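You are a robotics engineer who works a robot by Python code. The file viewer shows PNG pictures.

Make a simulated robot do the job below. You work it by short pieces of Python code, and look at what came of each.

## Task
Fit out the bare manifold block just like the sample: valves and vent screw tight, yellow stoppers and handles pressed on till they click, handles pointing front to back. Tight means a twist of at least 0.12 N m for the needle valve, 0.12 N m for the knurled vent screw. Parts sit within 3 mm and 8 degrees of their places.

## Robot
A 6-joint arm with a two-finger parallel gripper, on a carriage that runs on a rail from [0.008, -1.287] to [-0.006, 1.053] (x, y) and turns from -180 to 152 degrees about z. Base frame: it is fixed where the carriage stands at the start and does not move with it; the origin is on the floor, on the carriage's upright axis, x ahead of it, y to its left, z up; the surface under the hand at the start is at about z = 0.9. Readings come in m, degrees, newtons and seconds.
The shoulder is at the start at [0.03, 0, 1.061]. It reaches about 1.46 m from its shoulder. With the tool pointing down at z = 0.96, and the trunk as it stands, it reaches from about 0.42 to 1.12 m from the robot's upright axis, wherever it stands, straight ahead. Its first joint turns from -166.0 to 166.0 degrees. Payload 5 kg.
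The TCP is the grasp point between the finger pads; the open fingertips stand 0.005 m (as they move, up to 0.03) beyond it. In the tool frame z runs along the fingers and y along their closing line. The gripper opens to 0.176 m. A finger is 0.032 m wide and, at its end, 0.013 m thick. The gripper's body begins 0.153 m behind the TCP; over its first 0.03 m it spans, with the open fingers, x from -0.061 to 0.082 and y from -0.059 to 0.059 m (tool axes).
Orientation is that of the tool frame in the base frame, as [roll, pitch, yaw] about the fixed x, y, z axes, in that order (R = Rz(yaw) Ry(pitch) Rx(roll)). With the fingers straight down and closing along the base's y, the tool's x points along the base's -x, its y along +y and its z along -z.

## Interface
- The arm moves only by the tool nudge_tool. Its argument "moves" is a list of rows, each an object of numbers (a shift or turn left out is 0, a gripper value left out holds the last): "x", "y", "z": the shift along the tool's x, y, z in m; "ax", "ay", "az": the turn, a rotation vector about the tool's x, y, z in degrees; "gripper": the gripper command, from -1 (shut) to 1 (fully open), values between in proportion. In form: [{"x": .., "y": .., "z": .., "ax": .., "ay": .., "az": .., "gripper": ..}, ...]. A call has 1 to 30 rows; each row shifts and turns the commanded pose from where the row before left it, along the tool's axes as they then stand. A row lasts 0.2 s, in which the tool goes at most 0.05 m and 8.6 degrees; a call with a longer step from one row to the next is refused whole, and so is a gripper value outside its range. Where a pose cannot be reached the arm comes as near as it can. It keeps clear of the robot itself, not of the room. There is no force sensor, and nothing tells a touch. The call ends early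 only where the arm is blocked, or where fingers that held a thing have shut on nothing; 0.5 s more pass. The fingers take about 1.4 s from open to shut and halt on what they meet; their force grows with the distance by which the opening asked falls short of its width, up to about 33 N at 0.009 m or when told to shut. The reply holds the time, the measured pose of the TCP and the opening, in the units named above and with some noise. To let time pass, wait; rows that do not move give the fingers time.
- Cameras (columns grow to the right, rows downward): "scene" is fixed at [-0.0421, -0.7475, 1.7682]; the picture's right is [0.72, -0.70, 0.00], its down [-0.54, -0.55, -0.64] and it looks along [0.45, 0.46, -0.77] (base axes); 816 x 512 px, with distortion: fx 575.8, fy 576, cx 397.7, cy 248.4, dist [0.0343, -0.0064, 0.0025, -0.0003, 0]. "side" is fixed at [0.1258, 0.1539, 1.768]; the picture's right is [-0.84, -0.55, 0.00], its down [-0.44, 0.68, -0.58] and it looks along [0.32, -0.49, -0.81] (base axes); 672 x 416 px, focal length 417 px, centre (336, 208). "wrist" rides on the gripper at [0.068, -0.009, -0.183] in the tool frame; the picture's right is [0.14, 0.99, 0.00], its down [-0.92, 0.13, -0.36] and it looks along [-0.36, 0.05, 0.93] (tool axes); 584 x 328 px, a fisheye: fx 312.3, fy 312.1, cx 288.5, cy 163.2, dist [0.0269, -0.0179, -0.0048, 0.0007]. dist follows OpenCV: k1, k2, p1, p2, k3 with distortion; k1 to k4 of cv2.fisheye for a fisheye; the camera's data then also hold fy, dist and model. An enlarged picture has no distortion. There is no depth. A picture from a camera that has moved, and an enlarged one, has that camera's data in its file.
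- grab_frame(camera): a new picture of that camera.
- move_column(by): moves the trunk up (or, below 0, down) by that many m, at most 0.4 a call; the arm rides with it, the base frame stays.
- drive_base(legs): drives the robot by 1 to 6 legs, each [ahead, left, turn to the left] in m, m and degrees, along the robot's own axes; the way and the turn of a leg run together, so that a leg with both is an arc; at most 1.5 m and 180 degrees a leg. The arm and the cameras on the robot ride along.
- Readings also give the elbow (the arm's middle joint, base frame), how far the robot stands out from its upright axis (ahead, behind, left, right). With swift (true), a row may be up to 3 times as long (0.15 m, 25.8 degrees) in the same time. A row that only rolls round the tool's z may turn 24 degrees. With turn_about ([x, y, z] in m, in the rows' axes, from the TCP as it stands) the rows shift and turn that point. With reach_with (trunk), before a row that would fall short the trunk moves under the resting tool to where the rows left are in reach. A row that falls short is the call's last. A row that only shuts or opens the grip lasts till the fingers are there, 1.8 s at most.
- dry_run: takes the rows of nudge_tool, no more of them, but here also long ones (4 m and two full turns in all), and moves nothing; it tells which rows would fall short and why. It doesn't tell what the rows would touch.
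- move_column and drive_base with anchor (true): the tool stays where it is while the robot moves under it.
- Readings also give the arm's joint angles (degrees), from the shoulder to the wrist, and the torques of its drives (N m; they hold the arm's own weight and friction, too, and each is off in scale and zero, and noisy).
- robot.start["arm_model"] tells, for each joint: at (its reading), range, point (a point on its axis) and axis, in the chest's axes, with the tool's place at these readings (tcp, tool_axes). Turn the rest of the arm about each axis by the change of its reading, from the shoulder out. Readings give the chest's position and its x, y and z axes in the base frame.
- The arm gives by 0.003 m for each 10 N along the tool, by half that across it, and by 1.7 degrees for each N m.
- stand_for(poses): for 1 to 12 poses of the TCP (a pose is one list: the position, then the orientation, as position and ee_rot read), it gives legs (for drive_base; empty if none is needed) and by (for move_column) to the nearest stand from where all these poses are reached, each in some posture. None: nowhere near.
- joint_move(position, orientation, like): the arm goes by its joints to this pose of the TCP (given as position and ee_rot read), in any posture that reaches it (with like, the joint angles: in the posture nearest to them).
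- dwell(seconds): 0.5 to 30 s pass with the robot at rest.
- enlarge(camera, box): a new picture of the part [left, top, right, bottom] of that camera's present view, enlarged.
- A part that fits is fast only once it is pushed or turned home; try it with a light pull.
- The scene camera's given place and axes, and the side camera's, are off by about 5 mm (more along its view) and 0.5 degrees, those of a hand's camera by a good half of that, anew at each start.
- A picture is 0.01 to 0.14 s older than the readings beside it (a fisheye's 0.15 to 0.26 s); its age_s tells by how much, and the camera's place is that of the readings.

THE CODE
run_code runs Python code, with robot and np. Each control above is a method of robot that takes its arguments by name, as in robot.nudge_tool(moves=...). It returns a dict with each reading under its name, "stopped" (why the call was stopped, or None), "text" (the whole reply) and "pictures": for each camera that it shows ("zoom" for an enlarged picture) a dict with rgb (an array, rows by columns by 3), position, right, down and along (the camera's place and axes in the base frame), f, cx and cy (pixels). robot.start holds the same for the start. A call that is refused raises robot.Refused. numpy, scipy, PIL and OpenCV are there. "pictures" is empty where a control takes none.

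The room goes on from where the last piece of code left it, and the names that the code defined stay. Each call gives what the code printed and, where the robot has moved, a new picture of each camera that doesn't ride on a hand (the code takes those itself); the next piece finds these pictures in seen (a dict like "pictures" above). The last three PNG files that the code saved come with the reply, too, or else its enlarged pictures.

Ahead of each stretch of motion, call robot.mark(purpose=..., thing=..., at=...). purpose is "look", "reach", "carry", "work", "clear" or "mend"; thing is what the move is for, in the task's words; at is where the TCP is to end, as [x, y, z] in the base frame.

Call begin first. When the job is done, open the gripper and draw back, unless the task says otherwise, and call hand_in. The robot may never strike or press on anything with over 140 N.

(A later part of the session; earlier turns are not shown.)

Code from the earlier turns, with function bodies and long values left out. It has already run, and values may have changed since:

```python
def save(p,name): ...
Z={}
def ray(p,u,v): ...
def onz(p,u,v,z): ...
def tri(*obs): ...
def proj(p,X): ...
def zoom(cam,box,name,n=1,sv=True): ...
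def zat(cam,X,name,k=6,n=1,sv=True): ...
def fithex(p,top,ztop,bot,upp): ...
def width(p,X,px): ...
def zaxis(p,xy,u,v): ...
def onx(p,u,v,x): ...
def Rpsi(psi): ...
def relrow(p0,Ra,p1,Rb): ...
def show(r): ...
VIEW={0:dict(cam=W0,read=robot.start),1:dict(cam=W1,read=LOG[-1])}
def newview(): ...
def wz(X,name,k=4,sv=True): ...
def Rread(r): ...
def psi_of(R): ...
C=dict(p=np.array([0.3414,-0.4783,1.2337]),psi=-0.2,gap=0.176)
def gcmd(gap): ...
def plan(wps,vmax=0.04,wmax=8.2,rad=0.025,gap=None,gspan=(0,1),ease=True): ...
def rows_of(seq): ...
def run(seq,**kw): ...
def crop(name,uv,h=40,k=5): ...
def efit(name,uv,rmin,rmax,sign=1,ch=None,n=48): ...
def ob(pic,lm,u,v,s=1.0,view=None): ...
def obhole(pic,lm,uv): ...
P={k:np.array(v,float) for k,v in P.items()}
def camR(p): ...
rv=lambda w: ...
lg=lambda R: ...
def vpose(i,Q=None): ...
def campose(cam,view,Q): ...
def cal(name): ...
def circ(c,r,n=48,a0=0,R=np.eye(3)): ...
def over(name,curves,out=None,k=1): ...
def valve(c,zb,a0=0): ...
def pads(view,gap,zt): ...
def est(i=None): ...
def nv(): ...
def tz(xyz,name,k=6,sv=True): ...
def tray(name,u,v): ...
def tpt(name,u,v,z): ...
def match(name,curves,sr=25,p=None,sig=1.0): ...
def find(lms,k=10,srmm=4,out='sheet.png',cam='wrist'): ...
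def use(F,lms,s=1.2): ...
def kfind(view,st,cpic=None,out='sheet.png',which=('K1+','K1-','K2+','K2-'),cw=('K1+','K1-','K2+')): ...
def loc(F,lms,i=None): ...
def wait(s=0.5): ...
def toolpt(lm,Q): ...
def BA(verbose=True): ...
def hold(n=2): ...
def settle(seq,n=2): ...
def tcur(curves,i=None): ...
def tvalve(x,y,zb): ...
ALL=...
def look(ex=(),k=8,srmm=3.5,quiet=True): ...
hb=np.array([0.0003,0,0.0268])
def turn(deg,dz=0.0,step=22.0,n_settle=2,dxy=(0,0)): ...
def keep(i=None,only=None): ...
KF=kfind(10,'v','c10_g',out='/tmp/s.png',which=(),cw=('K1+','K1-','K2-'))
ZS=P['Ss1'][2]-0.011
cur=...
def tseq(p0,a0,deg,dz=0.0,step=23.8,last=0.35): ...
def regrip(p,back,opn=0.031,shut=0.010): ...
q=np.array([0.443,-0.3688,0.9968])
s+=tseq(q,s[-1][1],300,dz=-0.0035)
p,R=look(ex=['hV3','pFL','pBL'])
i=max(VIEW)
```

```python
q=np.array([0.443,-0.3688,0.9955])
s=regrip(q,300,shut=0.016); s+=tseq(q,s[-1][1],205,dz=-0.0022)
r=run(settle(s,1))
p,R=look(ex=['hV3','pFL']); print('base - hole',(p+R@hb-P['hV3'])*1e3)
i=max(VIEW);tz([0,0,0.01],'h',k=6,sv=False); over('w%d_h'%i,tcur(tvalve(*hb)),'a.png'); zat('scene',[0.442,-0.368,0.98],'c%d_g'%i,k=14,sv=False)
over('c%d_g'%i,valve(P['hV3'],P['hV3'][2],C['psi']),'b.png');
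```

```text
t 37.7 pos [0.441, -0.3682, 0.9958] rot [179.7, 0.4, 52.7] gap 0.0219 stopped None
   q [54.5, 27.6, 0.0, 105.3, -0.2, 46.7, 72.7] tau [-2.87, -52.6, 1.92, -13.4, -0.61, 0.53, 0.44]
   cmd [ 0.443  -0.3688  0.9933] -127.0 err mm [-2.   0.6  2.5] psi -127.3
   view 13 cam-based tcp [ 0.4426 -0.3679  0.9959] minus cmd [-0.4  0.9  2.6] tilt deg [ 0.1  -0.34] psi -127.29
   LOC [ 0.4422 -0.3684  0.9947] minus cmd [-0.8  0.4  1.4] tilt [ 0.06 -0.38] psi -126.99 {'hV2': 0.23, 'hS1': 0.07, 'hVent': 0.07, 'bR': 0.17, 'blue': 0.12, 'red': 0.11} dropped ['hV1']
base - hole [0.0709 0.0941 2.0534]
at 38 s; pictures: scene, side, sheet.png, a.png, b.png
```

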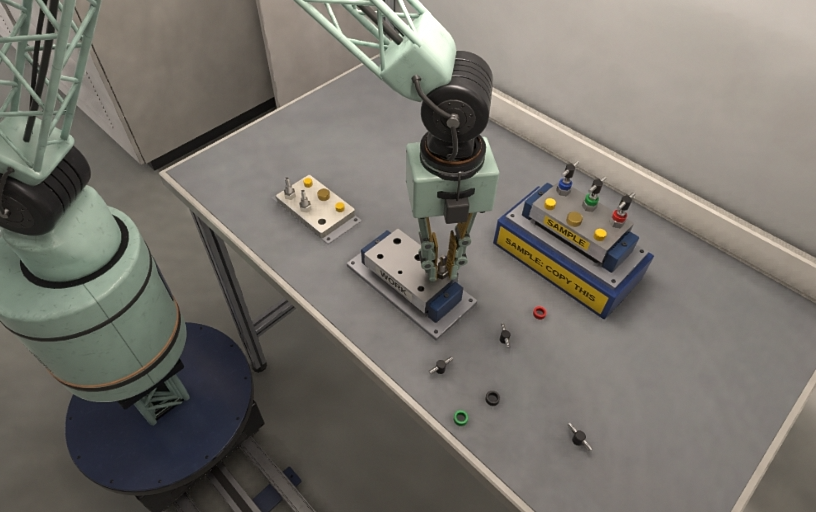

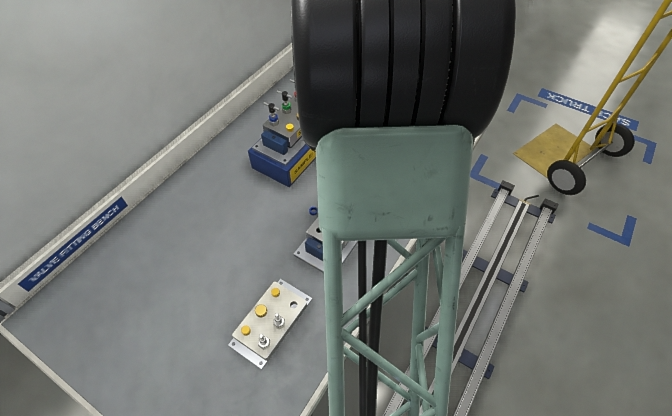

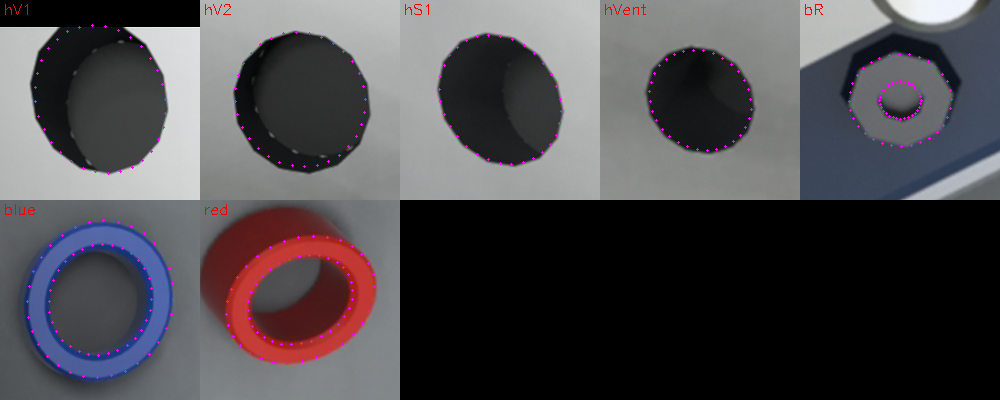

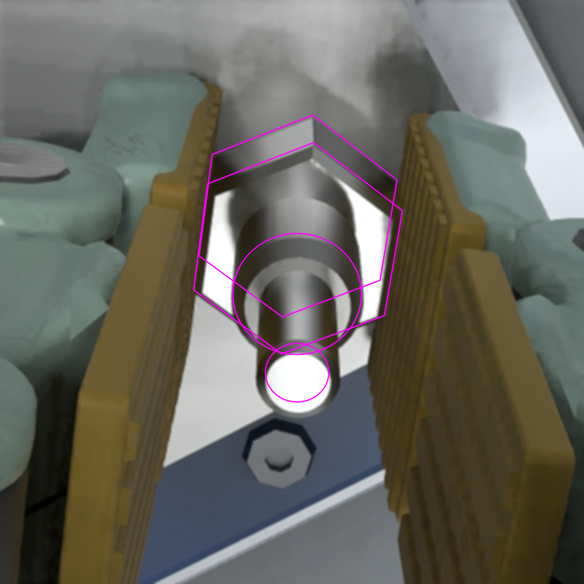

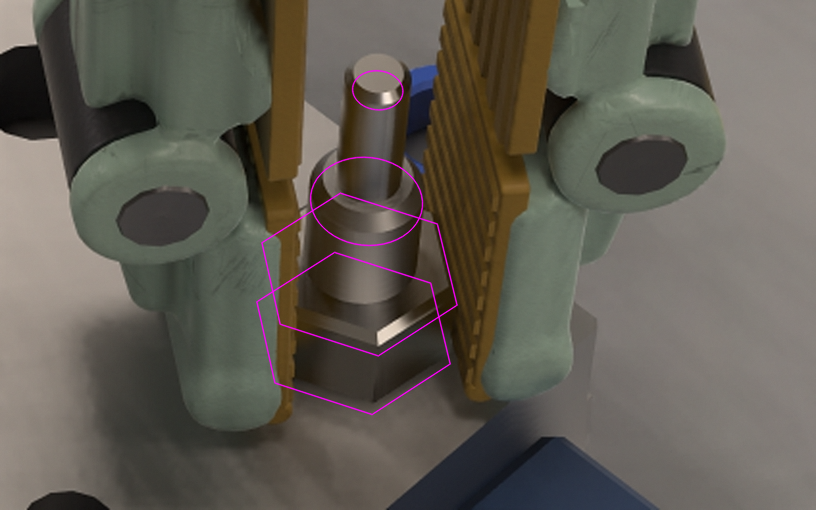

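```python
def stemz(h,name=None,z0=0.049):
    if name is None: name='c_st'; zat('scene',P[h]+[0,0,.02],name,k=14,sv=False)
    q=cal(name); X=P[h]+[0,0,z0]; d,s,UV=match(name,[circ(X,.003,32),circ(X-[0,0,.001],.004,32)],sr=30,sig=1.5); uv=proj(q,X)[0]+d
    Y=zaxis(q,P[h],*uv); print('   stem top rel. hole mm',np.round((Y-P[h])*1e3,2),'px',uv,'score',round(s,2)); return Y
stemz('hV3','c13_g'); keep(13)
q=np.array([0.443,-0.3688,0.9945])
s=tseq(C['p'],C['psi'],95,dz=-0.0003); sv=dict(C); C['p'],C['psi']=s[-1][0],s[-1][1]
s+=regrip(q,300,shut=0.016); C.update(sv)
r=run(s)
r=run(settle(tseq(q,C['psi'],210,dz=-0.002),1))
stemz('hV3'); over('c_st',valve(P['hV3'],P['hV3'][2],C['psi']),'b.png');
```

```text
stem top rel. hole mm [-0.05  0.07 51.1 ] px [378.6404  73.887 ] score 4.0
t 44.4 pos [0.4432, -0.3693, 0.9947] rot [179.8, 0.1, -102.2] gap 0.0219 stopped None
   q [54.5, 27.8, 0.0, 104.9, -0.2, 47.4, -132.5] tau [-1.99, -54.66, -0.12, -16.36, -0.29, 0.36, 0.7]
   cmd [ 0.443  -0.3688  0.9945] 78.0 err mm [ 0.2 -0.5  0.2] psi 77.8
t 47.3 pos [0.4419, -0.3684, 0.9936] rot [179.9, 0.1, 48.3] gap 0.0231 stopped None
   q [54.5, 27.9, 0.0, 105.1, -0.1, 47.1, 77.1] tau [-0.77, -53.68, 1.35, -16.42, 0.09, 0.63, 0.85]
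   cmd [ 0.443  -0.3688  0.9925] -132.0 err mm [-1.1  0.4  1.1] psi -131.7
   stem top rel. hole mm [-0.04  0.06 50.13] px [378.2654 106.712 ] score 3.82
at 47 s; pictures: scene, side, b.png
```

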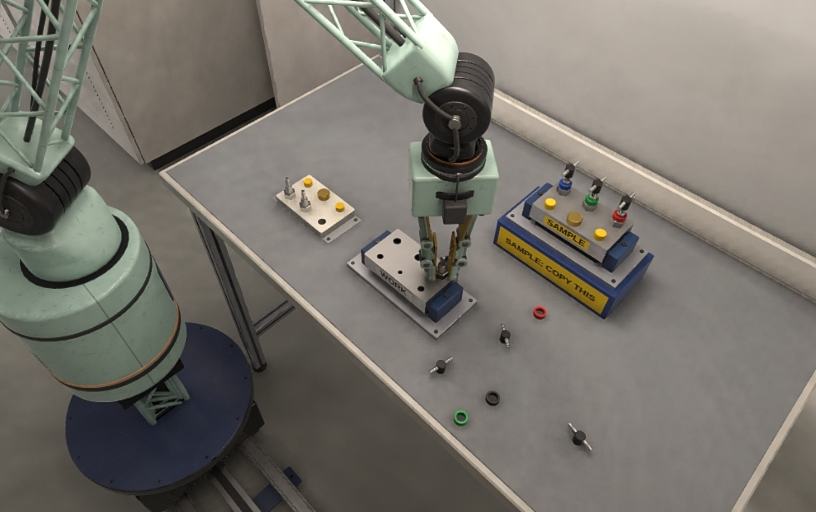

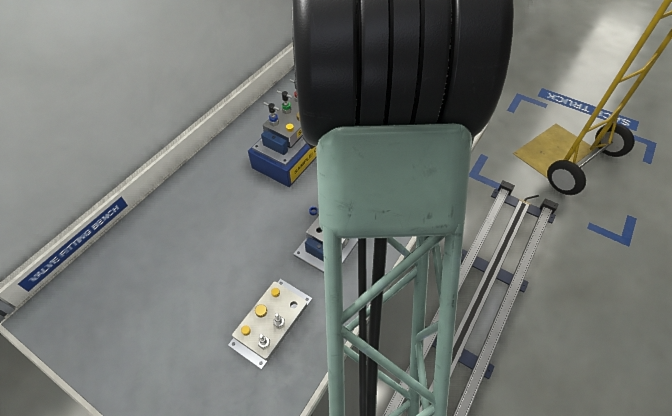

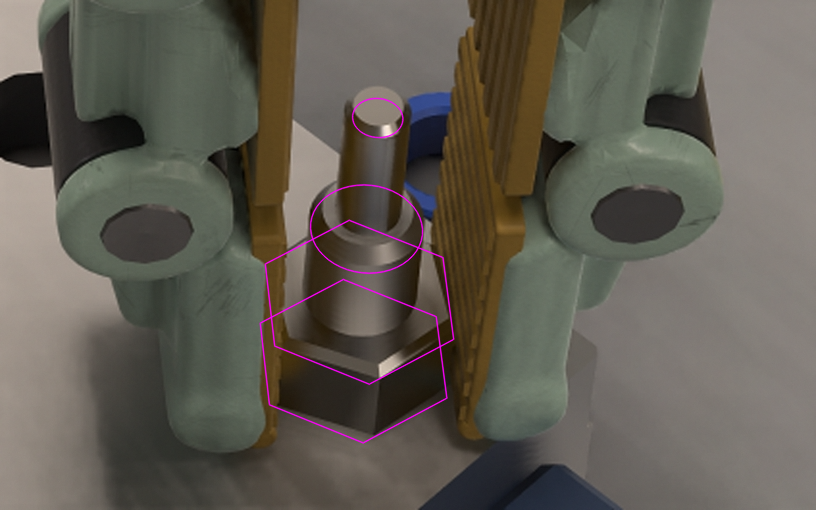

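```python
def chain(*fs):
    """build one sequence out of several builders, each starting where the last ended"""
    sv=dict(C); out=[]
    for f in fs:
        s=f(); out+=s; C['p'],C['psi']=np.array(s[-1][0]),s[-1][1]
        for _,_,g in s:
            if g is not None: C['gap']=g
    C.update(sv); return out
def grip(g): return [(C['p'].copy(),C['psi'],g)]
def up(*zs): return [(C['p']+[0,0,z],C['psi'],None) for z in zs]
print(P['v2'],P['v1'])
robot.mark(purpose='clear',thing='needle valve',at=[0.442,-0.368,1.055])
r=run(grip(0.031))
g=np.r_[P['v2'][:2]+[0.0002,-0.0015],0.9540]
robot.mark(purpose='reach',thing='needle valve',at=g.tolist())
def toRack(g,psi,wmax,zt=1.062,gap=None):
    a=C['psi']
    return chain(lambda:plan([([*C['p'][:2],zt],a+(psi-a)*0.15),([g[0],g[1],1.03],psi),([g[0],g[1],0.985],psi)],vmax=0.035,wmax=wmax,rad=0.02,gap=gap,gspan=(.3,.7)),
                 lambda:[(np.r_[g[:2],g[2]+z],psi,None) for z in(0.017,0.006,0)])
try: r=run(settle(toRack(g,120.4,23)))
except robot.Refused as e: print('refused',e); r=run(settle(toRack(g,120.4,8.4)))
p,R=look(ex=['hV3']); print('valve top in tool',R.T@(P['v2']-p))
i=max(VIEW);tz([0,0,0.01],'h',k=6,sv=False); over('w%d_h'%i,tcur(tvalve(*hb)),'a.png'); stemz('hV3');save(Z['c_st'],'b.png')
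```

```text
[ 0.3966 -0.0444  0.9735] [0.3963 0.0056 0.9735]
t 47.9 pos [0.4419, -0.3684, 0.9936] rot [-180.0, 0.0, 47.7] gap 0.0312 stopped None
   q [54.5, 27.9, 0.0, 105.0, -0.1, 47.1, 77.5] tau [-2.59, -55.76, -1.15, -15.21, -0.24, 0.13, 0.73]
   cmd [ 0.443  -0.3688  0.9925] -132.0 err mm [-1.1  0.4  1.1] psi -132.3
refused row 1 steps farther than a row can; nothing moved
t 54.5 pos [0.3966, -0.0525, 1.0289] rot [-179.9, -0.4, -65.1] gap 0.0312 stopped None
   q [36.1, 7.1, 0.0, 133.9, -0.1, 38.7, -151.2] tau [-3.54, -27.28, 1.64, -13.29, -0.18, 0.01, 0.59]
   cmd [ 0.3979 -0.0538  1.028 ] 115.17 err mm [-1.3283  1.2712  0.8521] psi 114.9
t 56.0 pos [0.3967, -0.0442, 0.9543] rot [-179.8, -0.2, -59.7] gap 0.0312 stopped None
   q [35.4, 13.3, 0.0, 139.0, 0.1, 27.6, -156.0] tau [-2.11, -31.81, 0.67, -11.93, 0.22, 0.0, 0.5]
   cmd [ 0.3968 -0.0459  0.954 ] 120.4 err mm [-0.1022  1.7002  0.3   ] psi 120.3
   view 14 cam-based tcp [ 0.3973 -0.0439  0.9542] minus cmd [0.5 2.  0.2] tilt deg [0.15 0.  ] psi 120.43
   LOC [ 0.3975 -0.0442  0.9538] minus cmd [ 0.7  1.7 -0.2] tilt [0.2  0.01] psi 120.32 {'rF': 0.16, 's2': 0.17} dropped []
valve top in tool [-0.0003  0.0008 -0.0196]
   stem top rel. hole mm [-0.01  0.01 50.12] px [378.7654 106.837 ] score 3.95
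at 56 s; pictures: scene, side, sheet.png, a.png, b.png
```

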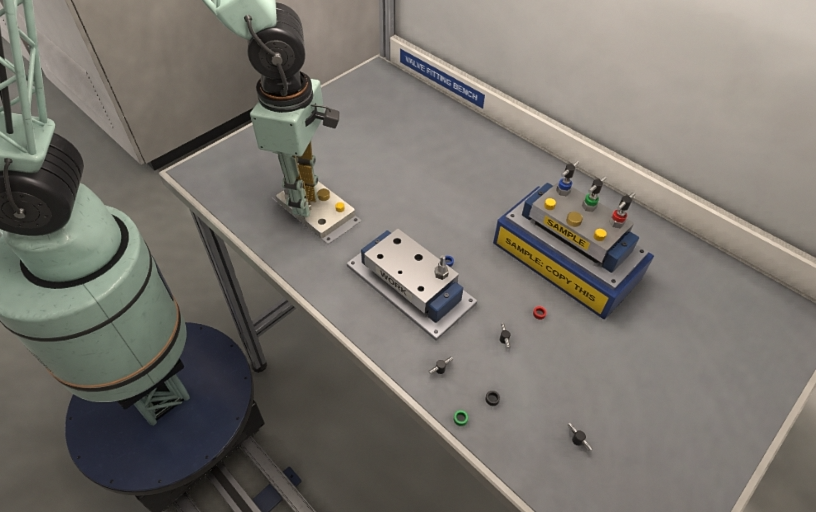

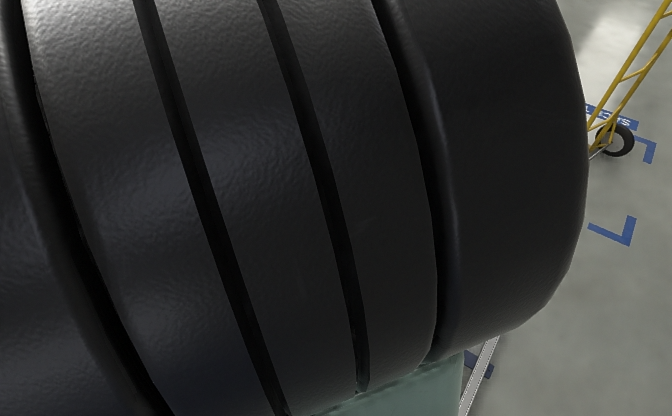

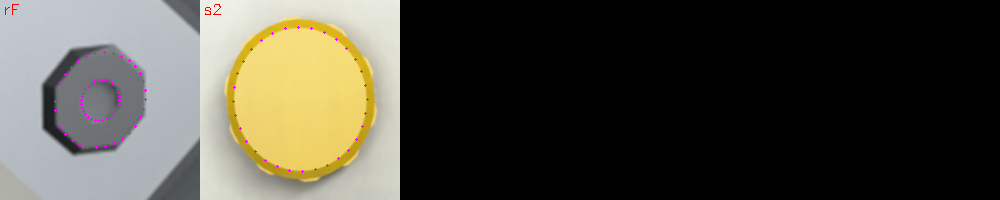

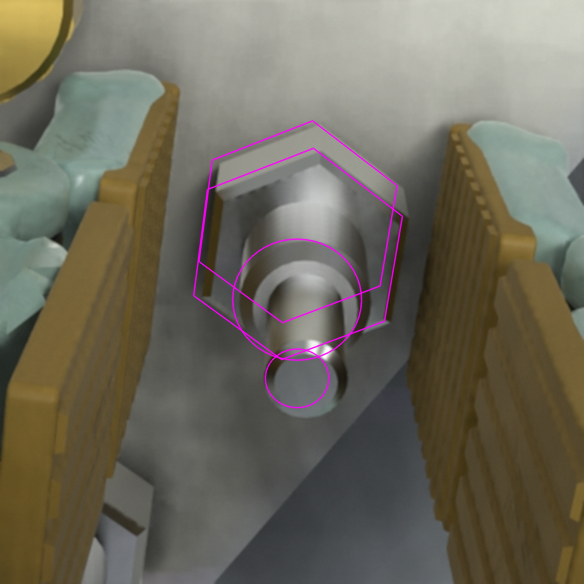

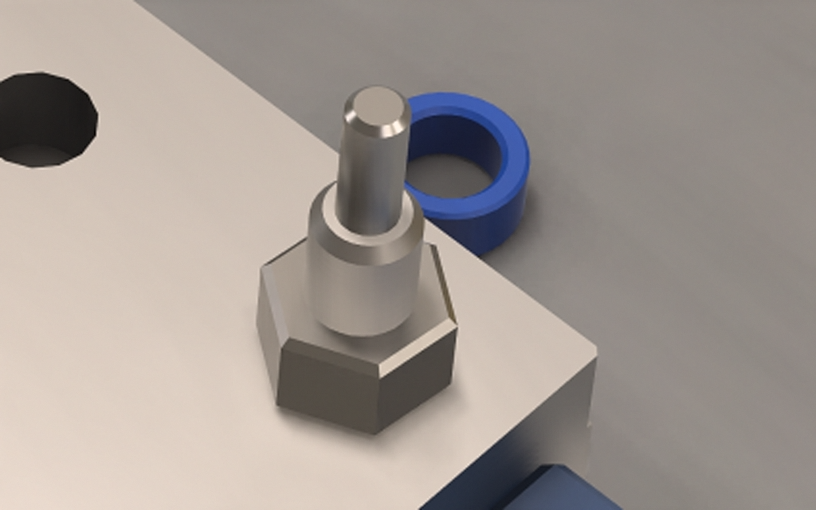

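```python
def toBlock(t,psi,zt=1.035,via=()):
    return chain(lambda:up(0.004,0.012,0.026),lambda:plan([([*C['p'][:2],zt],C['psi'])]+list(via)+[([t[0],t[1],zt],psi),([t[0],t[1],t[2]+.004],psi)],vmax=0.035,rad=0.025),lambda:[(np.array(t),psi,None)])
r=run(grip(0.010)); assert 0.020<r['finger_gap']<0.024
t=np.r_[P['hV1'][:2]+[0.0006,-0.0003],1.0075]
robot.mark(purpose='carry',thing='needle valve',at=[float(t[0]),float(t[1]),1.0])
r=run(settle(toBlock(t,119.6)))
ALL.remove('hV3');ALL.remove('v2')
p,R=look(ex=['hV1']); 
i=max(VIEW);tz([0,0,0.01],'h',k=6,sv=False); over('w%d_h'%i,tcur(tvalve(*hb)),'a.png');
def inhand(z,r=.003):
    i=max(VIEW); name='w%d_h'%i
    if name not in Z: tz([0,0,0.01],'h',k=6,sv=False)
    c=tcur([circ([0,0,z],r,32),circ([0,0,z+.001],r+.001,32)]); d,s,UV=match(name,c,sr=30,sig=1.2); uv=proj(cal(name),tcur([np.array([[0,0,z]])])[0])[0]+d
    X=tpt(name,*uv,z); print('   in hand',np.round(X*1e3,2),'score',round(s,2)); return X
X=inhand(-0.0203); print('tip - hole',(p+R@(X+[0,0,.061])-P['hV1'])*1e3)
```

```text
t 56.8 pos [0.3967, -0.0442, 0.9542] rot [-179.8, -0.2, -59.7] gap 0.0217 stopped None
   q [35.4, 13.3, 0.0, 139.0, 0.1, 27.6, -156.1] tau [-2.01, -33.43, -1.19, -11.23, 0.01, 0.15, 0.49]
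   cmd [ 0.3968 -0.0459  0.954 ] 120.4 err mm [-0.1022  1.7002  0.2   ] psi 120.3
t 60.1 pos [0.4412, -0.2603, 1.009] rot [179.8, 0.0, -60.2] gap 0.0217 stopped None
   q [48.9, 21.0, 0.0, 115.3, -0.2, 43.8, -168.8] tau [-1.02, -47.3, 1.05, -16.15, -0.14, 0.05, 0.44]
   cmd [ 0.4424 -0.2606  1.0075] 119.6 err mm [-1.1649  0.2796  1.5   ] psi 119.8
   view 15 cam-based tcp [ 0.4408 -0.2585  1.0075] minus cmd [-1.6  2.1  0. ] tilt deg [-0.18 -0.07] psi 119.87
   LOC [ 0.4417 -0.2601  1.0086] minus cmd [-0.6  0.5  1.1] tilt [-0.15 -0.07] psi 119.8 {'hV2': 0.11, 'hS2': 0.1, 'hVent': 0.07, 'bR': 0.18, 'H1': 0.06} dropped ['pFR']
   in hand [ -0.05  -0.17 -20.3 ] score 4.51
tip - hole [-0.0283  0.2839  1.9946]
at 60 s; pictures: scene, side, sheet.png, a.png
```

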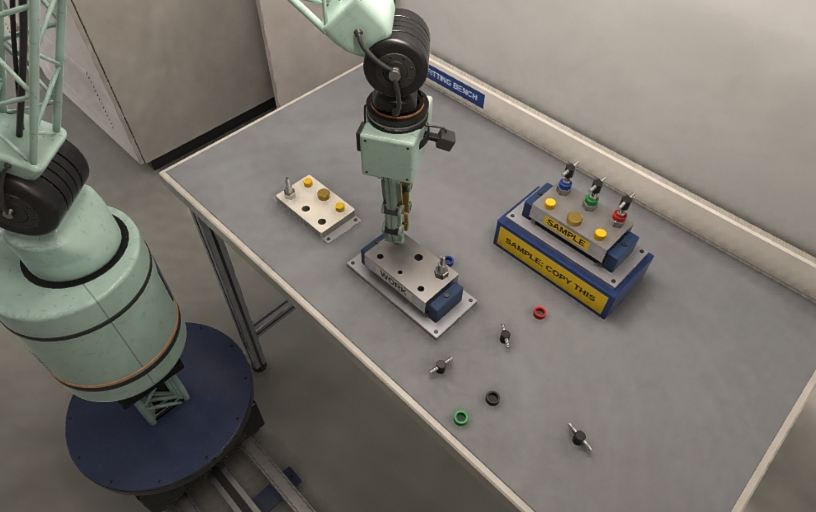

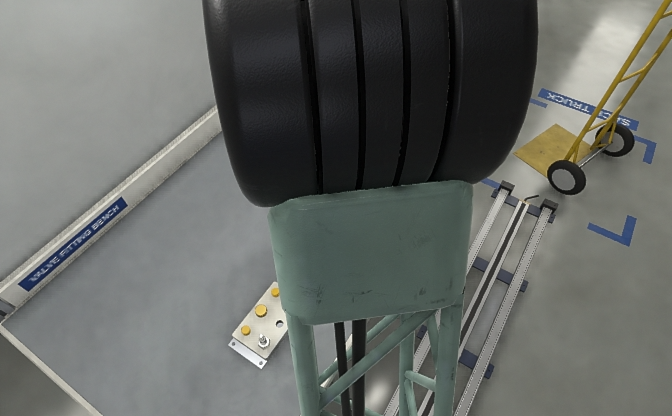

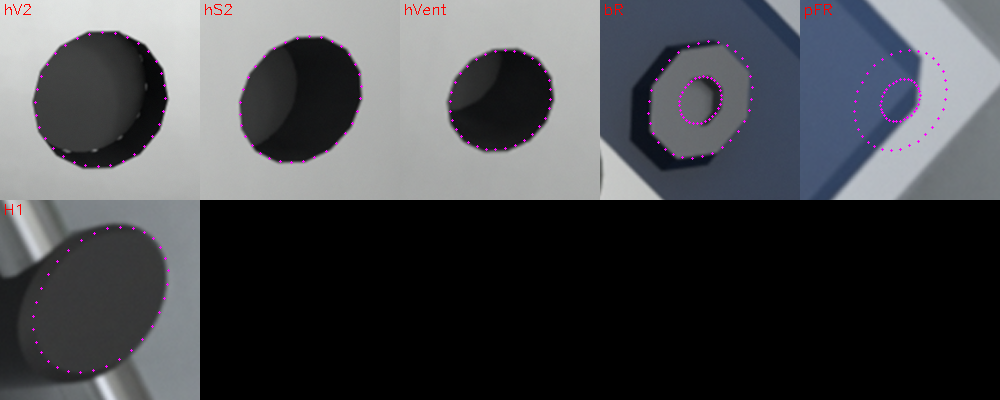

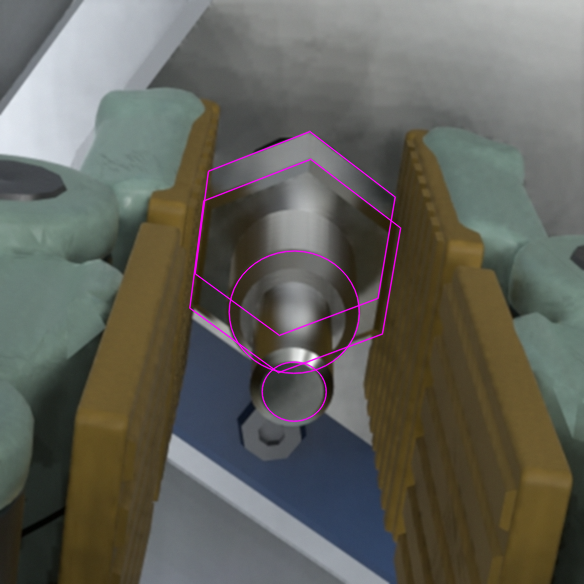

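```python
keep(15)
robot.mark(purpose='work',thing='needle valve',at=[0.442,-0.260,0.994])
q=C['p']+[0,-0.0002,0]
s=chain(lambda:[(q-[0,0,z],C['psi'],None) for z in(0.003,0.007,0.0095)],lambda:tseq(C['p'],C['psi'],252,dz=-0.002))
r=run(s); stemz('hV1',z0=.054); save(Z['c_st'],'a.png')
q=np.r_[q[:2],0.9972]
r=run(chain(lambda:tseq(C['p'],C['psi'],85,dz=-0.0006),lambda:regrip(q,300,shut=0.016)))
r=run(tseq(q,C['psi'],215,dz=-0.002)); stemz('hV1',z0=.052); save(Z['c_st'],'b.png')
```

```text
t 64.1 pos [0.4417, -0.261, 0.9995] rot [180.0, 0.4, 47.3] gap 0.0217 stopped None
   q [48.8, 21.6, 0.0, 115.8, -0.5, 42.6, 84.0] tau [-4.93, -43.4, 0.47, -12.63, 1.34, 0.53, 0.3]
   cmd [ 0.4424 -0.2608  0.996 ] -132.4 err mm [-0.6649 -0.2204  3.5   ] psi -132.7
   stem top rel. hole mm [ 0.05 -0.05 53.48] px [356.6335  86.6853] score 3.33
t 70.6 pos [0.4417, -0.2612, 0.9991] rot [-179.9, -0.1, -97.2] gap 0.0217 stopped None
   q [49.0, 21.6, 0.0, 115.9, 0.0, 42.4, -132.0] tau [-1.59, -43.86, 1.31, -13.02, 0.13, 0.36, 0.81]
   cmd [ 0.4424 -0.2608  0.9972] 82.6 err mm [-0.6649 -0.4204  1.9   ] psi 82.8
t 73.5 pos [0.4416, -0.26, 0.9972] rot [-180.0, 0.3, 47.4] gap 0.0217 stopped None
   q [48.8, 21.8, 0.0, 115.8, -0.4, 42.4, 83.9] tau [-2.72, -44.83, -0.58, -12.51, 0.17, 0.12, 0.83]
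   cmd [ 0.4424 -0.2608  0.9952] -132.4 err mm [-0.7649  0.7796  2.    ] psi -132.6
   stem top rel. hole mm [-0.02  0.02 52.26] px [355.8459  93.1439] score 3.2
at 74 s; pictures: scene, side, a.png, b.png
```

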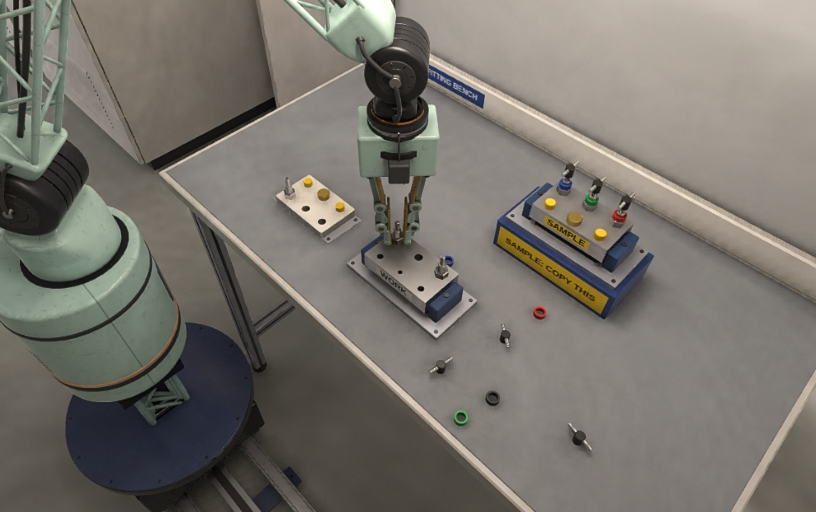

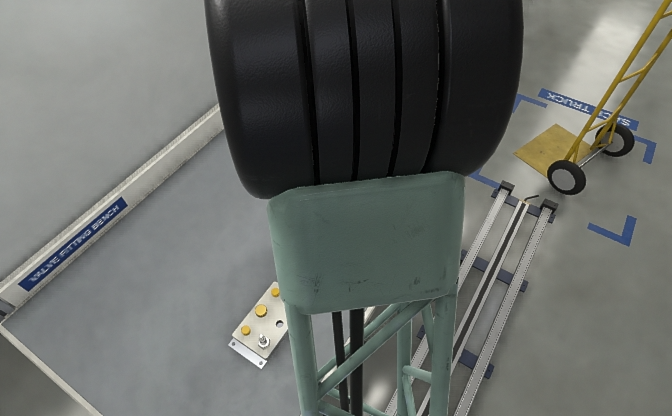

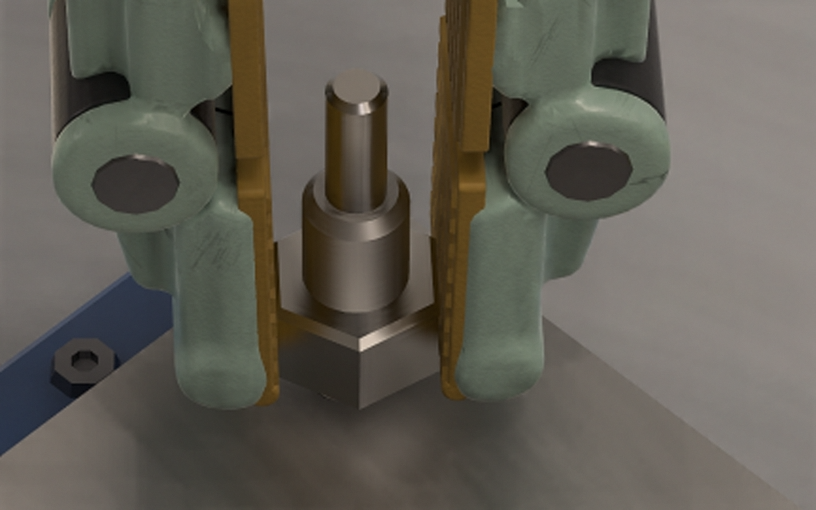

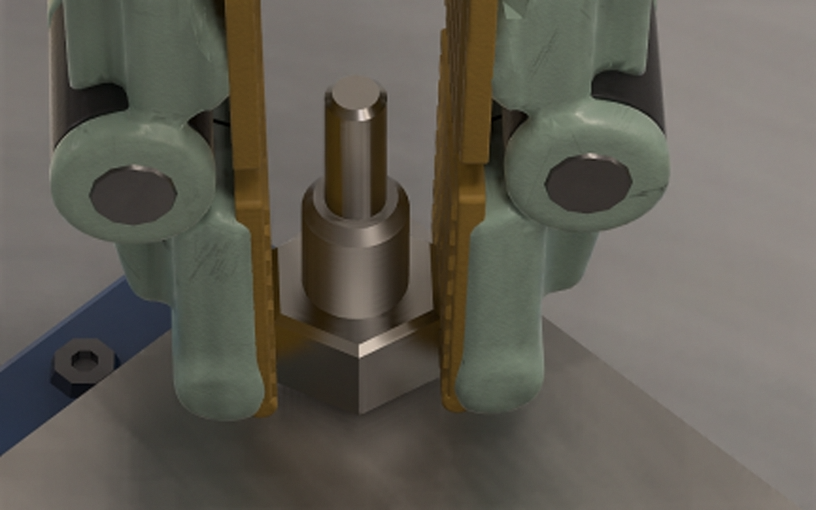

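```python
q=np.r_[C['p'][:2],0.9948]
r=run(chain(lambda:tseq(C['p'],C['psi'],85,dz=-0.0004),lambda:regrip(C['p'].copy(),300,shut=0.016),lambda:tseq(C['p'],C['psi'],215,dz=-0.0009))); stemz('hV1',z0=.051)
r=run(chain(lambda:tseq(C['p'],C['psi'],85,dz=-0.0004),lambda:regrip(C['p'].copy(),300,shut=0.012),lambda:tseq(C['p'],C['psi'],128,dz=-0.0006)))
for j in range(6):
    r=run([(C['p'].copy(),C['psi']-4,None),(C['p'].copy(),C['psi']-8,None)])
    if r['finger_gap']>0.0226: break
i=nv(); tz([0,0,0.01],'h',k=6); zat('scene',P['hV1']+[0,0,.02],'c_st',k=14);
```

```text
t 82.3 pos [0.4403, -0.2603, 0.9955] rot [180.0, 0.4, 55.5] gap 0.0217 stopped None
   q [48.8, 21.8, 0.0, 116.0, -0.6, 42.1, 75.8] tau [-4.96, -47.37, 1.5, -13.71, 1.34, 0.37, 0.37]
   cmd [ 0.4424 -0.2608  0.9939] -124.35 err mm [-2.0649  0.4796  1.5663] psi -124.5
t 83.1 pos [0.4403, -0.2603, 0.9954] rot [-180.0, 0.4, 47.4] gap 0.0217 stopped None
   q [48.8, 21.9, 0.0, 116.0, -0.6, 42.1, 84.1] tau [-4.99, -45.22, 2.33, -14.17, 0.94, 0.21, 0.51]
   cmd [ 0.4424 -0.2608  0.9939] -132.4 err mm [-2.0649  0.4796  1.5   ] psi -132.6
   stem top rel. hole mm [-0.01  0.01 50.93] px [355.9522 100.1737] score 3.06
t 90.8 pos [0.442, -0.2613, 0.9933] rot [-179.8, 0.1, 134.3] gap 0.0217 stopped None
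   q [48.9, 21.9, 0.0, 116.1, -0.2, 41.9, -3.4] tau [-4.61, -48.76, 2.07, -11.49, 1.01, 1.09, 0.48]
   cmd [ 0.4424 -0.2608  0.9929] -45.4 err mm [-0.3649 -0.5204  0.4   ] psi -45.7
t 91.5 pos [0.4419, -0.2614, 0.9932] rot [-179.7, 0.2, 126.6] gap 0.0217 stopped None
   q [48.9, 21.9, 0.0, 116.1, -0.3, 41.8, 4.4] tau [-5.14, -46.35, 1.11, -11.41, 0.82, 1.45, 0.78]
   cmd [ 0.4424 -0.2608  0.9929] -53.4 err mm [-0.4649 -0.6204  0.3   ] psi -53.4
t 92.3 pos [0.4419, -0.2613, 0.9932] rot [-179.8, 0.4, 118.9] gap 0.0217 stopped None
   q [48.8, 21.8, 0.0, 116.2, -0.5, 41.7, 12.4] tau [-3.09, -47.43, 0.45, -12.95, 1.09, 1.48, 0.92]
   cmd [ 0.4424 -0.2608  0.9929] -61.4 err mm [-0.4649 -0.5204  0.3   ] psi -61.1
t 93.0 pos [0.4416, -0.2591, 0.9947] rot [-179.8, 0.0, 111.1] gap 0.0236 stopped None
   q [48.9, 21.9, 0.0, 116.1, -0.2, 42.1, 20.0] tau [-2.03, -46.93, 0.54, -14.1, 0.54, 0.78, 0.77]
   cmd [ 0.4424 -0.2608  0.9929] -69.4 err mm [-0.7649  1.6796  1.8   ] psi -68.9
   view 16 cam-based tcp [ 0.4411 -0.2593  0.9934] minus cmd [-1.3  1.5  0.5] tilt deg [-0.11  0.02] psi -68.92
at 93 s; pictures: scene, side, w16_h.png, c_st.png
```

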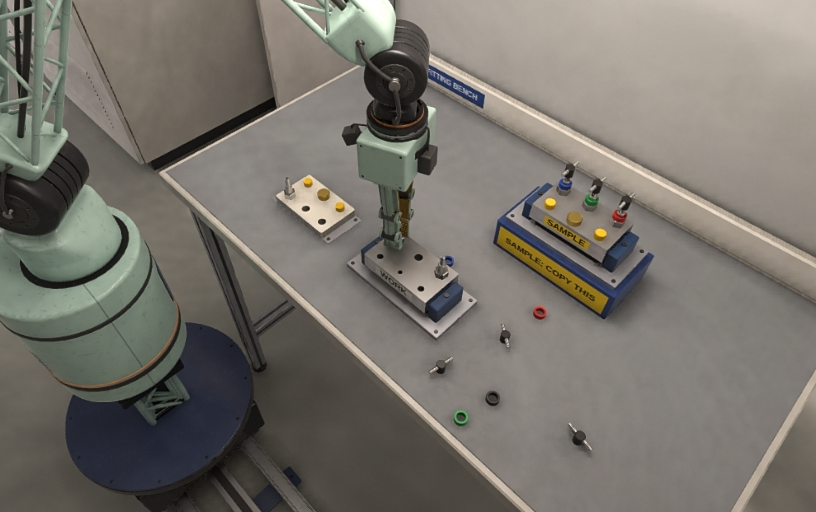

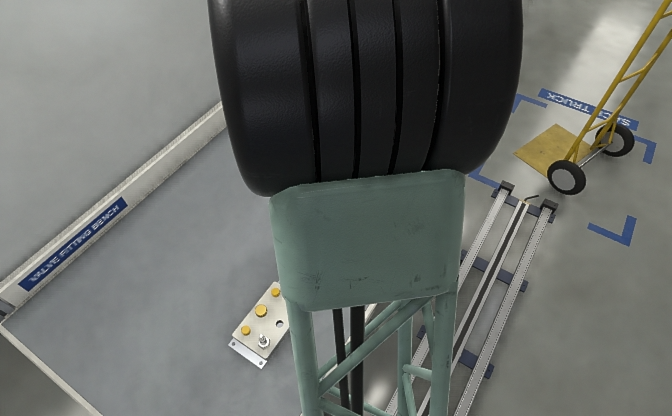

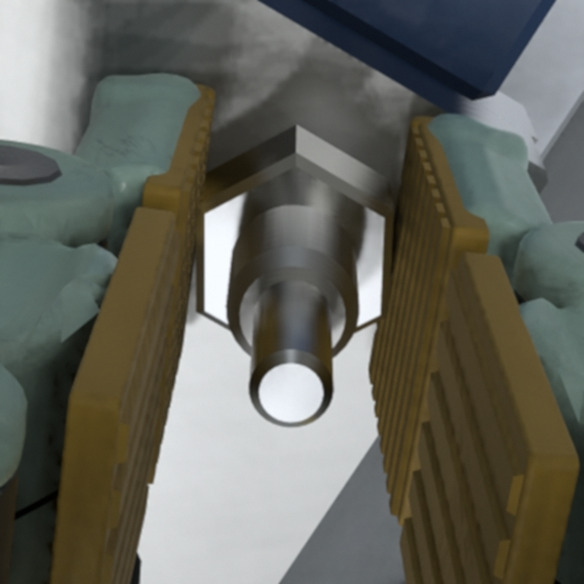

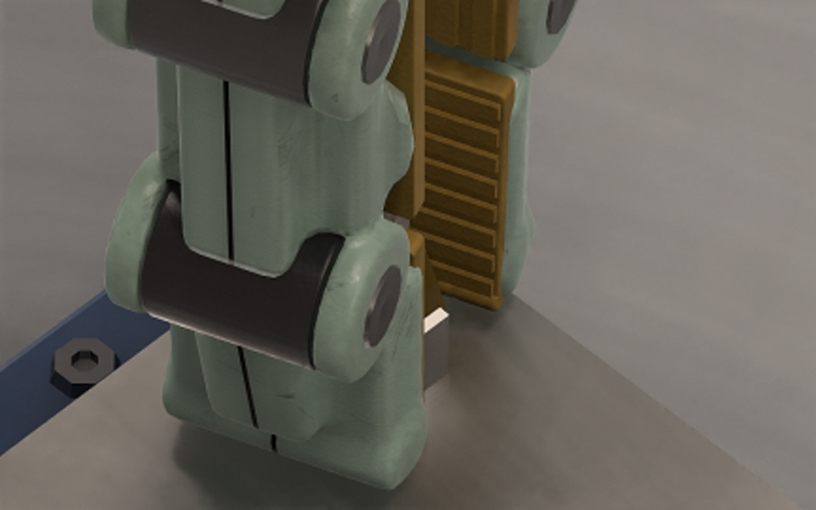

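```python
ALL.remove('hV1')
robot.mark(purpose='clear',thing='needle valve',at=[0.442,-0.260,1.055])
r=run(grip(0.034))
g=np.r_[P['vent'][:2]+[0.0,-0.0014],0.9508]
robot.mark(purpose='reach',thing='knurled vent screw',at=g.tolist())
r=run(settle(toRack(g,62,8.4,zt=1.058)))
p,R=look(); print('top in tool',R.T@(P['vent']-p))
X=inhand((R.T@(P['vent']-p))[2],.0116)
i=max(VIEW); over('w%d_h'%i,tcur([circ(X,.0116)]),'a.png'); stemz('hV1');save(Z['c_st'],'b.png')
```

```text
t 93.9 pos [0.4418, -0.2598, 0.994] rot [-179.8, 0.1, 110.2] gap 0.0343 stopped None
   q [48.7, 21.9, 0.0, 116.2, -0.4, 41.9, 20.9] tau [-2.23, -44.76, 1.39, -15.25, 0.14, 0.19, 0.59]
   cmd [ 0.4424 -0.2608  0.9929] -69.4 err mm [-0.5649  0.9796  1.1   ] psi -69.8
t 98.6 pos [0.4435, -0.0437, 0.952] rot [-179.8, -0.2, -118.1] gap 0.0343 stopped None
   q [31.9, 16.0, 0.0, 134.8, -0.5, 29.0, -93.7] tau [-0.5, -36.8, -0.14, -10.57, 0.06, 0.07, 0.55]
   cmd [ 0.4447 -0.0457  0.9508] 62 err mm [-1.1906  2.0454  1.2   ] psi 61.9
   view 17 cam-based tcp [ 0.4448 -0.044   0.9504] minus cmd [ 0.1  1.8 -0.4] tilt deg [ 0.04 -0.27] psi 62.03
   LOC [ 0.4442 -0.0442  0.951 ] minus cmd [-0.5  1.6  0.2] tilt [ 0.05 -0.26] psi 61.87 {'rF': 0.24, 'rB': 0.12, 's2': 0.11} dropped []
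top in tool [-0.0001 -0.0004  0.0148]
   in hand [-0.26 -0.25 14.83] score 2.81
   stem top rel. hole mm [ 0.01 -0.01 50.07] px [356.1649 104.7092] score 3.45
at 99 s; pictures: scene, side, sheet.png, a.png, b.png
```

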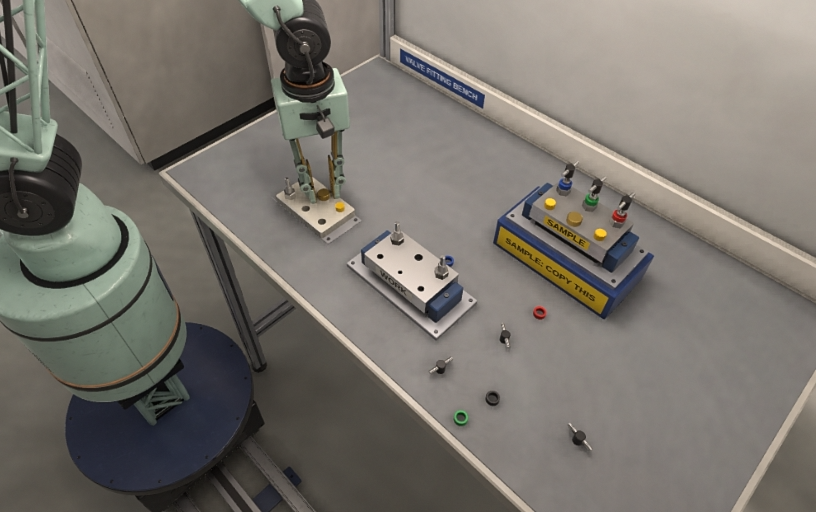

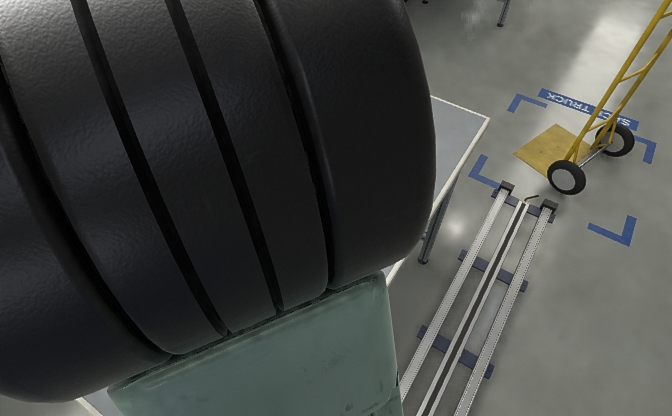

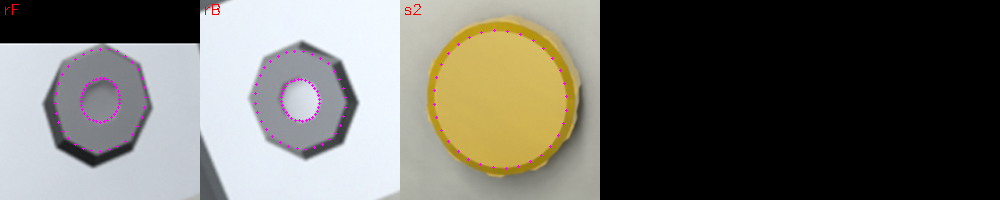

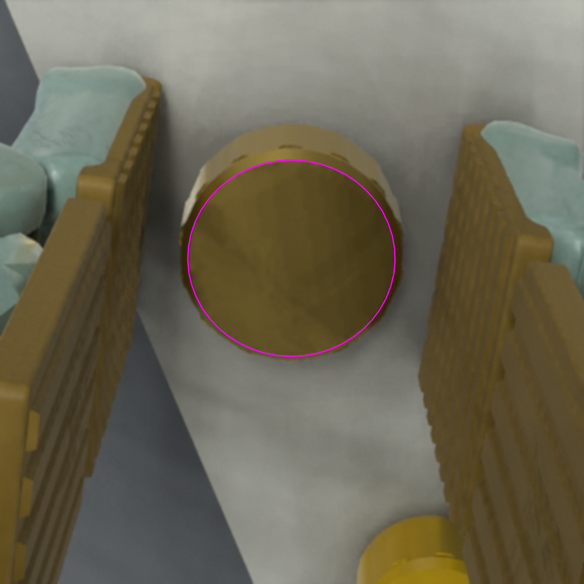

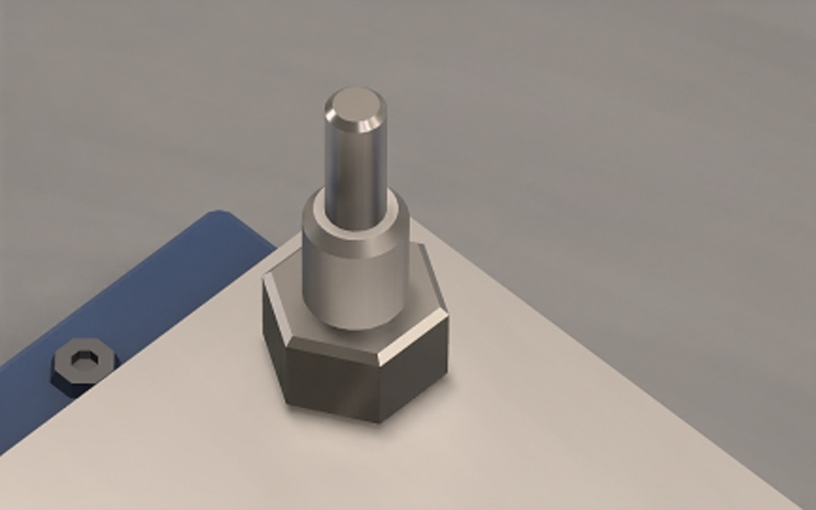

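```python
keep(17)
r=run(grip(0.015)); assert 0.022<r['finger_gap']<0.028
ALL.remove('vent')
t=np.r_[P['hVent'][:2]+[0.0006,-0.0005],1.009]
robot.mark(purpose='carry',thing='knurled vent screw',at=[float(t[0]),float(t[1]),0.997])
s=chain(lambda:up(0.004,0.012,0.026),lambda:plan([([*C['p'][:2],1.05],C['psi']),([t[0],t[1],1.05],113.5),([t[0],t[1],t[2]+.004],113.5)],vmax=0.035,rad=0.025),lambda:[(t,113.5,None)])
r=run(settle(s))
p,R=look(ex=['hVent']); X=inhand(0.0148,.0116); print('tip - hole',(p+R@(X+[0,0,.024])-P['hVent'])*1e3)
i=max(VIEW); over('w%d_h'%i,tcur([circ(X,.0116),circ(X+[0,0,.011],.0125)]),'a.png'); zat('scene',P['hVent']+[0,0,.02],'c_st',k=10);
```

```text
t 99.4 pos [0.4434, -0.0436, 0.9518] rot [-179.8, -0.2, -118.1] gap 0.0248 stopped None
   q [31.9, 16.0, 0.0, 134.8, -0.5, 29.0, -93.7] tau [-0.94, -35.35, 0.57, -11.47, -0.25, 0.17, 0.29]
   cmd [ 0.4447 -0.0457  0.9508] 62 err mm [-1.2906  2.1454  1.    ] psi 61.9
t 103.1 pos [0.3939, -0.3157, 1.01] rot [179.9, -0.1, -66.4] gap 0.0248 stopped None
   q [55.2, 22.0, 0.0, 113.4, -0.2, 44.6, -168.8] tau [-1.97, -46.36, 1.83, -16.8, -0.24, 0.21, 0.42]
   cmd [ 0.3956 -0.3151  1.009 ] 113.5 err mm [-1.7443 -0.5829  1.    ] psi 113.6
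   view 18 cam-based tcp [ 0.3955 -0.3143  1.0097] minus cmd [-0.1  0.8  0.7] tilt deg [-0.12 -0.09] psi 113.44
   LOC [ 0.3951 -0.3147  1.0097] minus cmd [-0.5  0.4  0.7] tilt [-0.03 -0.1 ] psi 113.54 {'hS2': 0.02, 'bR': 0.17, 'pFR': 0.25, 'blue': 0.09, 'H1': 0.2} dropped []
   in hand [-0.28 -0.03 14.8 ] score 3.59
tip - hole [-0.0455  0.1313  5.0073]
at 103 s; pictures: scene, side, sheet.png, a.png, c_st.png
```

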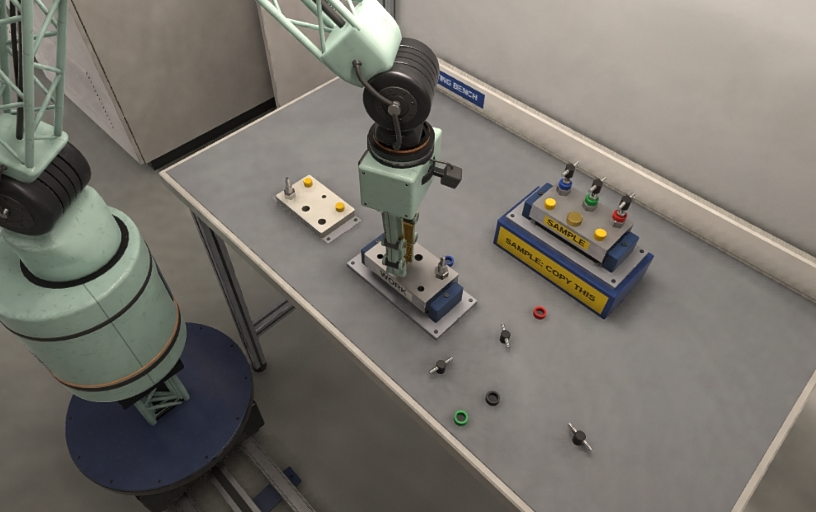

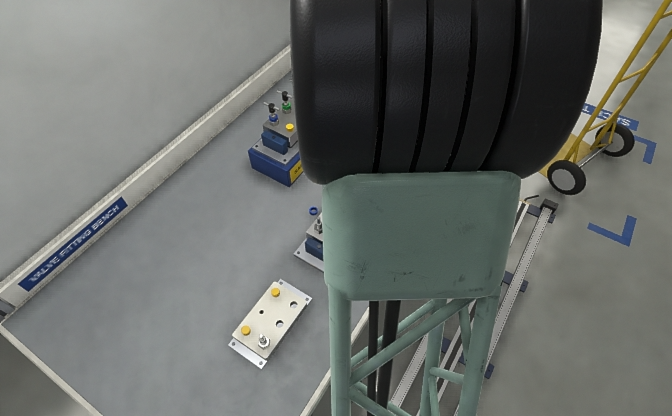

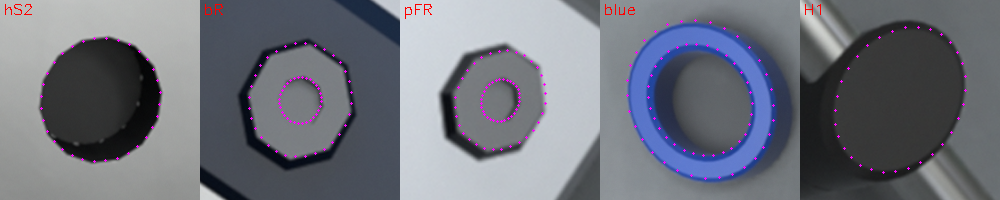

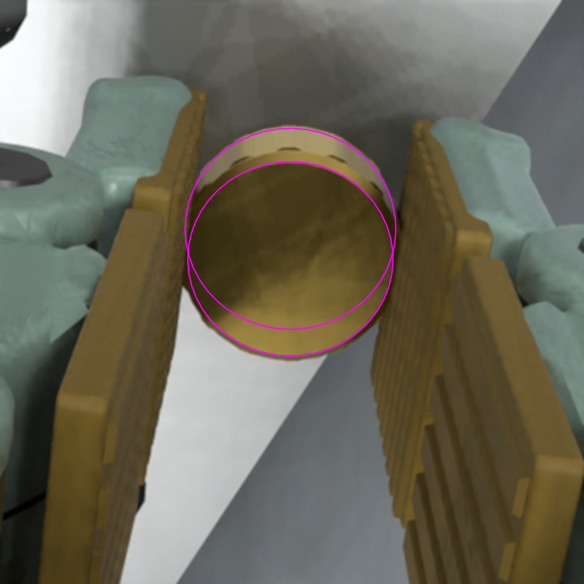

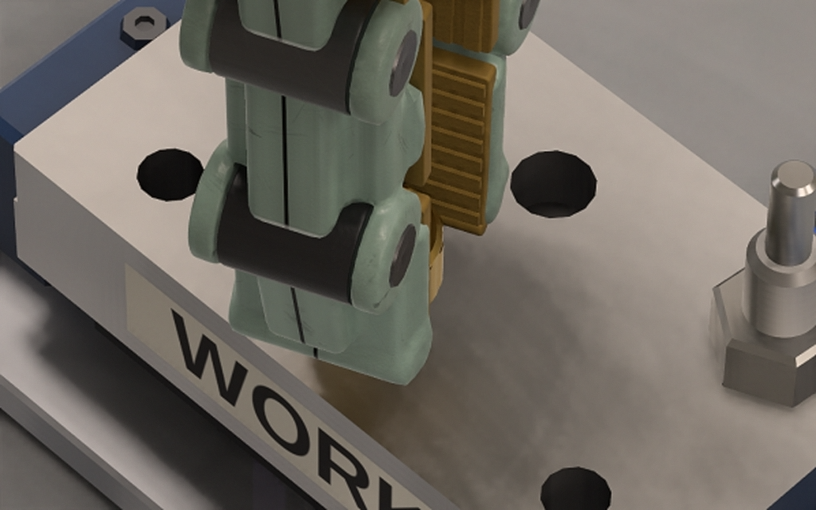

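```python
keep(18)
def topz(h,r,z0,out=None,r2=None,sr=30):
    name='c_st'; zat('scene',P[h]+[0,0,z0*0.6],name,k=14,sv=False)
    q=cal(name); X=P[h]+[0,0,z0]; d,s,UV=match(name,[circ(X,r,48)],sr=sr,sig=1.5); uv=proj(q,X)[0]+d
    Y=zaxis(q,P[h],*uv); print('   top rel. hole mm',np.round((Y-P[h])*1e3,2),'score',round(s,2))
    if out: over(name,[circ(Y,r)],out)
    return Y
robot.mark(purpose='work',thing='knurled vent screw',at=[0.395,-0.3145,0.993])
q=C['p'].copy()
r=run([(q-[0,0,z],C['psi'],None) for z in(0.004,0.008,0.0115,0.0135)])
if r['position'][2]<1.001:
    r=run(tseq(C['p'],C['psi'],69,dz=-0.0002)); topz('hVent',.0116,.016,'a.png')
    r=run(tseq(C['p'],C['psi'],180,dz=-0.0006)); topz('hVent',.0116,.016,'b.png')
```

```text
t 104.1 pos [0.3945, -0.3154, 0.9967] rot [179.9, -0.1, -66.5] gap 0.0248 stopped None
   q [55.2, 22.7, 0.0, 114.1, -0.2, 43.1, -168.8] tau [-2.42, -45.42, 2.64, -11.48, 0.29, 0.35, 0.65]
   cmd [ 0.3956 -0.3151  0.9955] 113.5 err mm [-1.1443 -0.2829  1.2   ] psi 113.5
t 105.5 pos [0.3946, -0.3153, 0.9964] rot [-179.8, -0.3, -135.4] gap 0.0248 stopped None
   q [55.1, 22.6, 0.0, 114.3, -0.4, 42.8, -99.6] tau [-4.01, -45.26, 1.32, -11.16, 0.29, 1.44, 0.53]
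   cmd [ 0.3956 -0.3151  0.9953] 44.5 err mm [-1.0443 -0.1829  1.1   ] psi 44.6
   top rel. hole mm [-0.03  0.03 15.9 ] score 3.62
t 108.1 pos [0.3941, -0.3146, 0.9971] rot [179.8, 0.0, 44.4] gap 0.0248 stopped None
   q [55.3, 22.7, 0.0, 114.3, 0.0, 42.8, 80.1] tau [-0.66, -45.66, 1.49, -10.84, -0.47, 1.15, 0.41]
   cmd [ 0.3956 -0.3151  0.9947] -135.5 err mm [-1.5443  0.5171  2.4   ] psi -135.6
   top rel. hole mm [-0.04  0.04 15.26] score 3.63
at 108 s; pictures: scene, side, a.png, b.png
```

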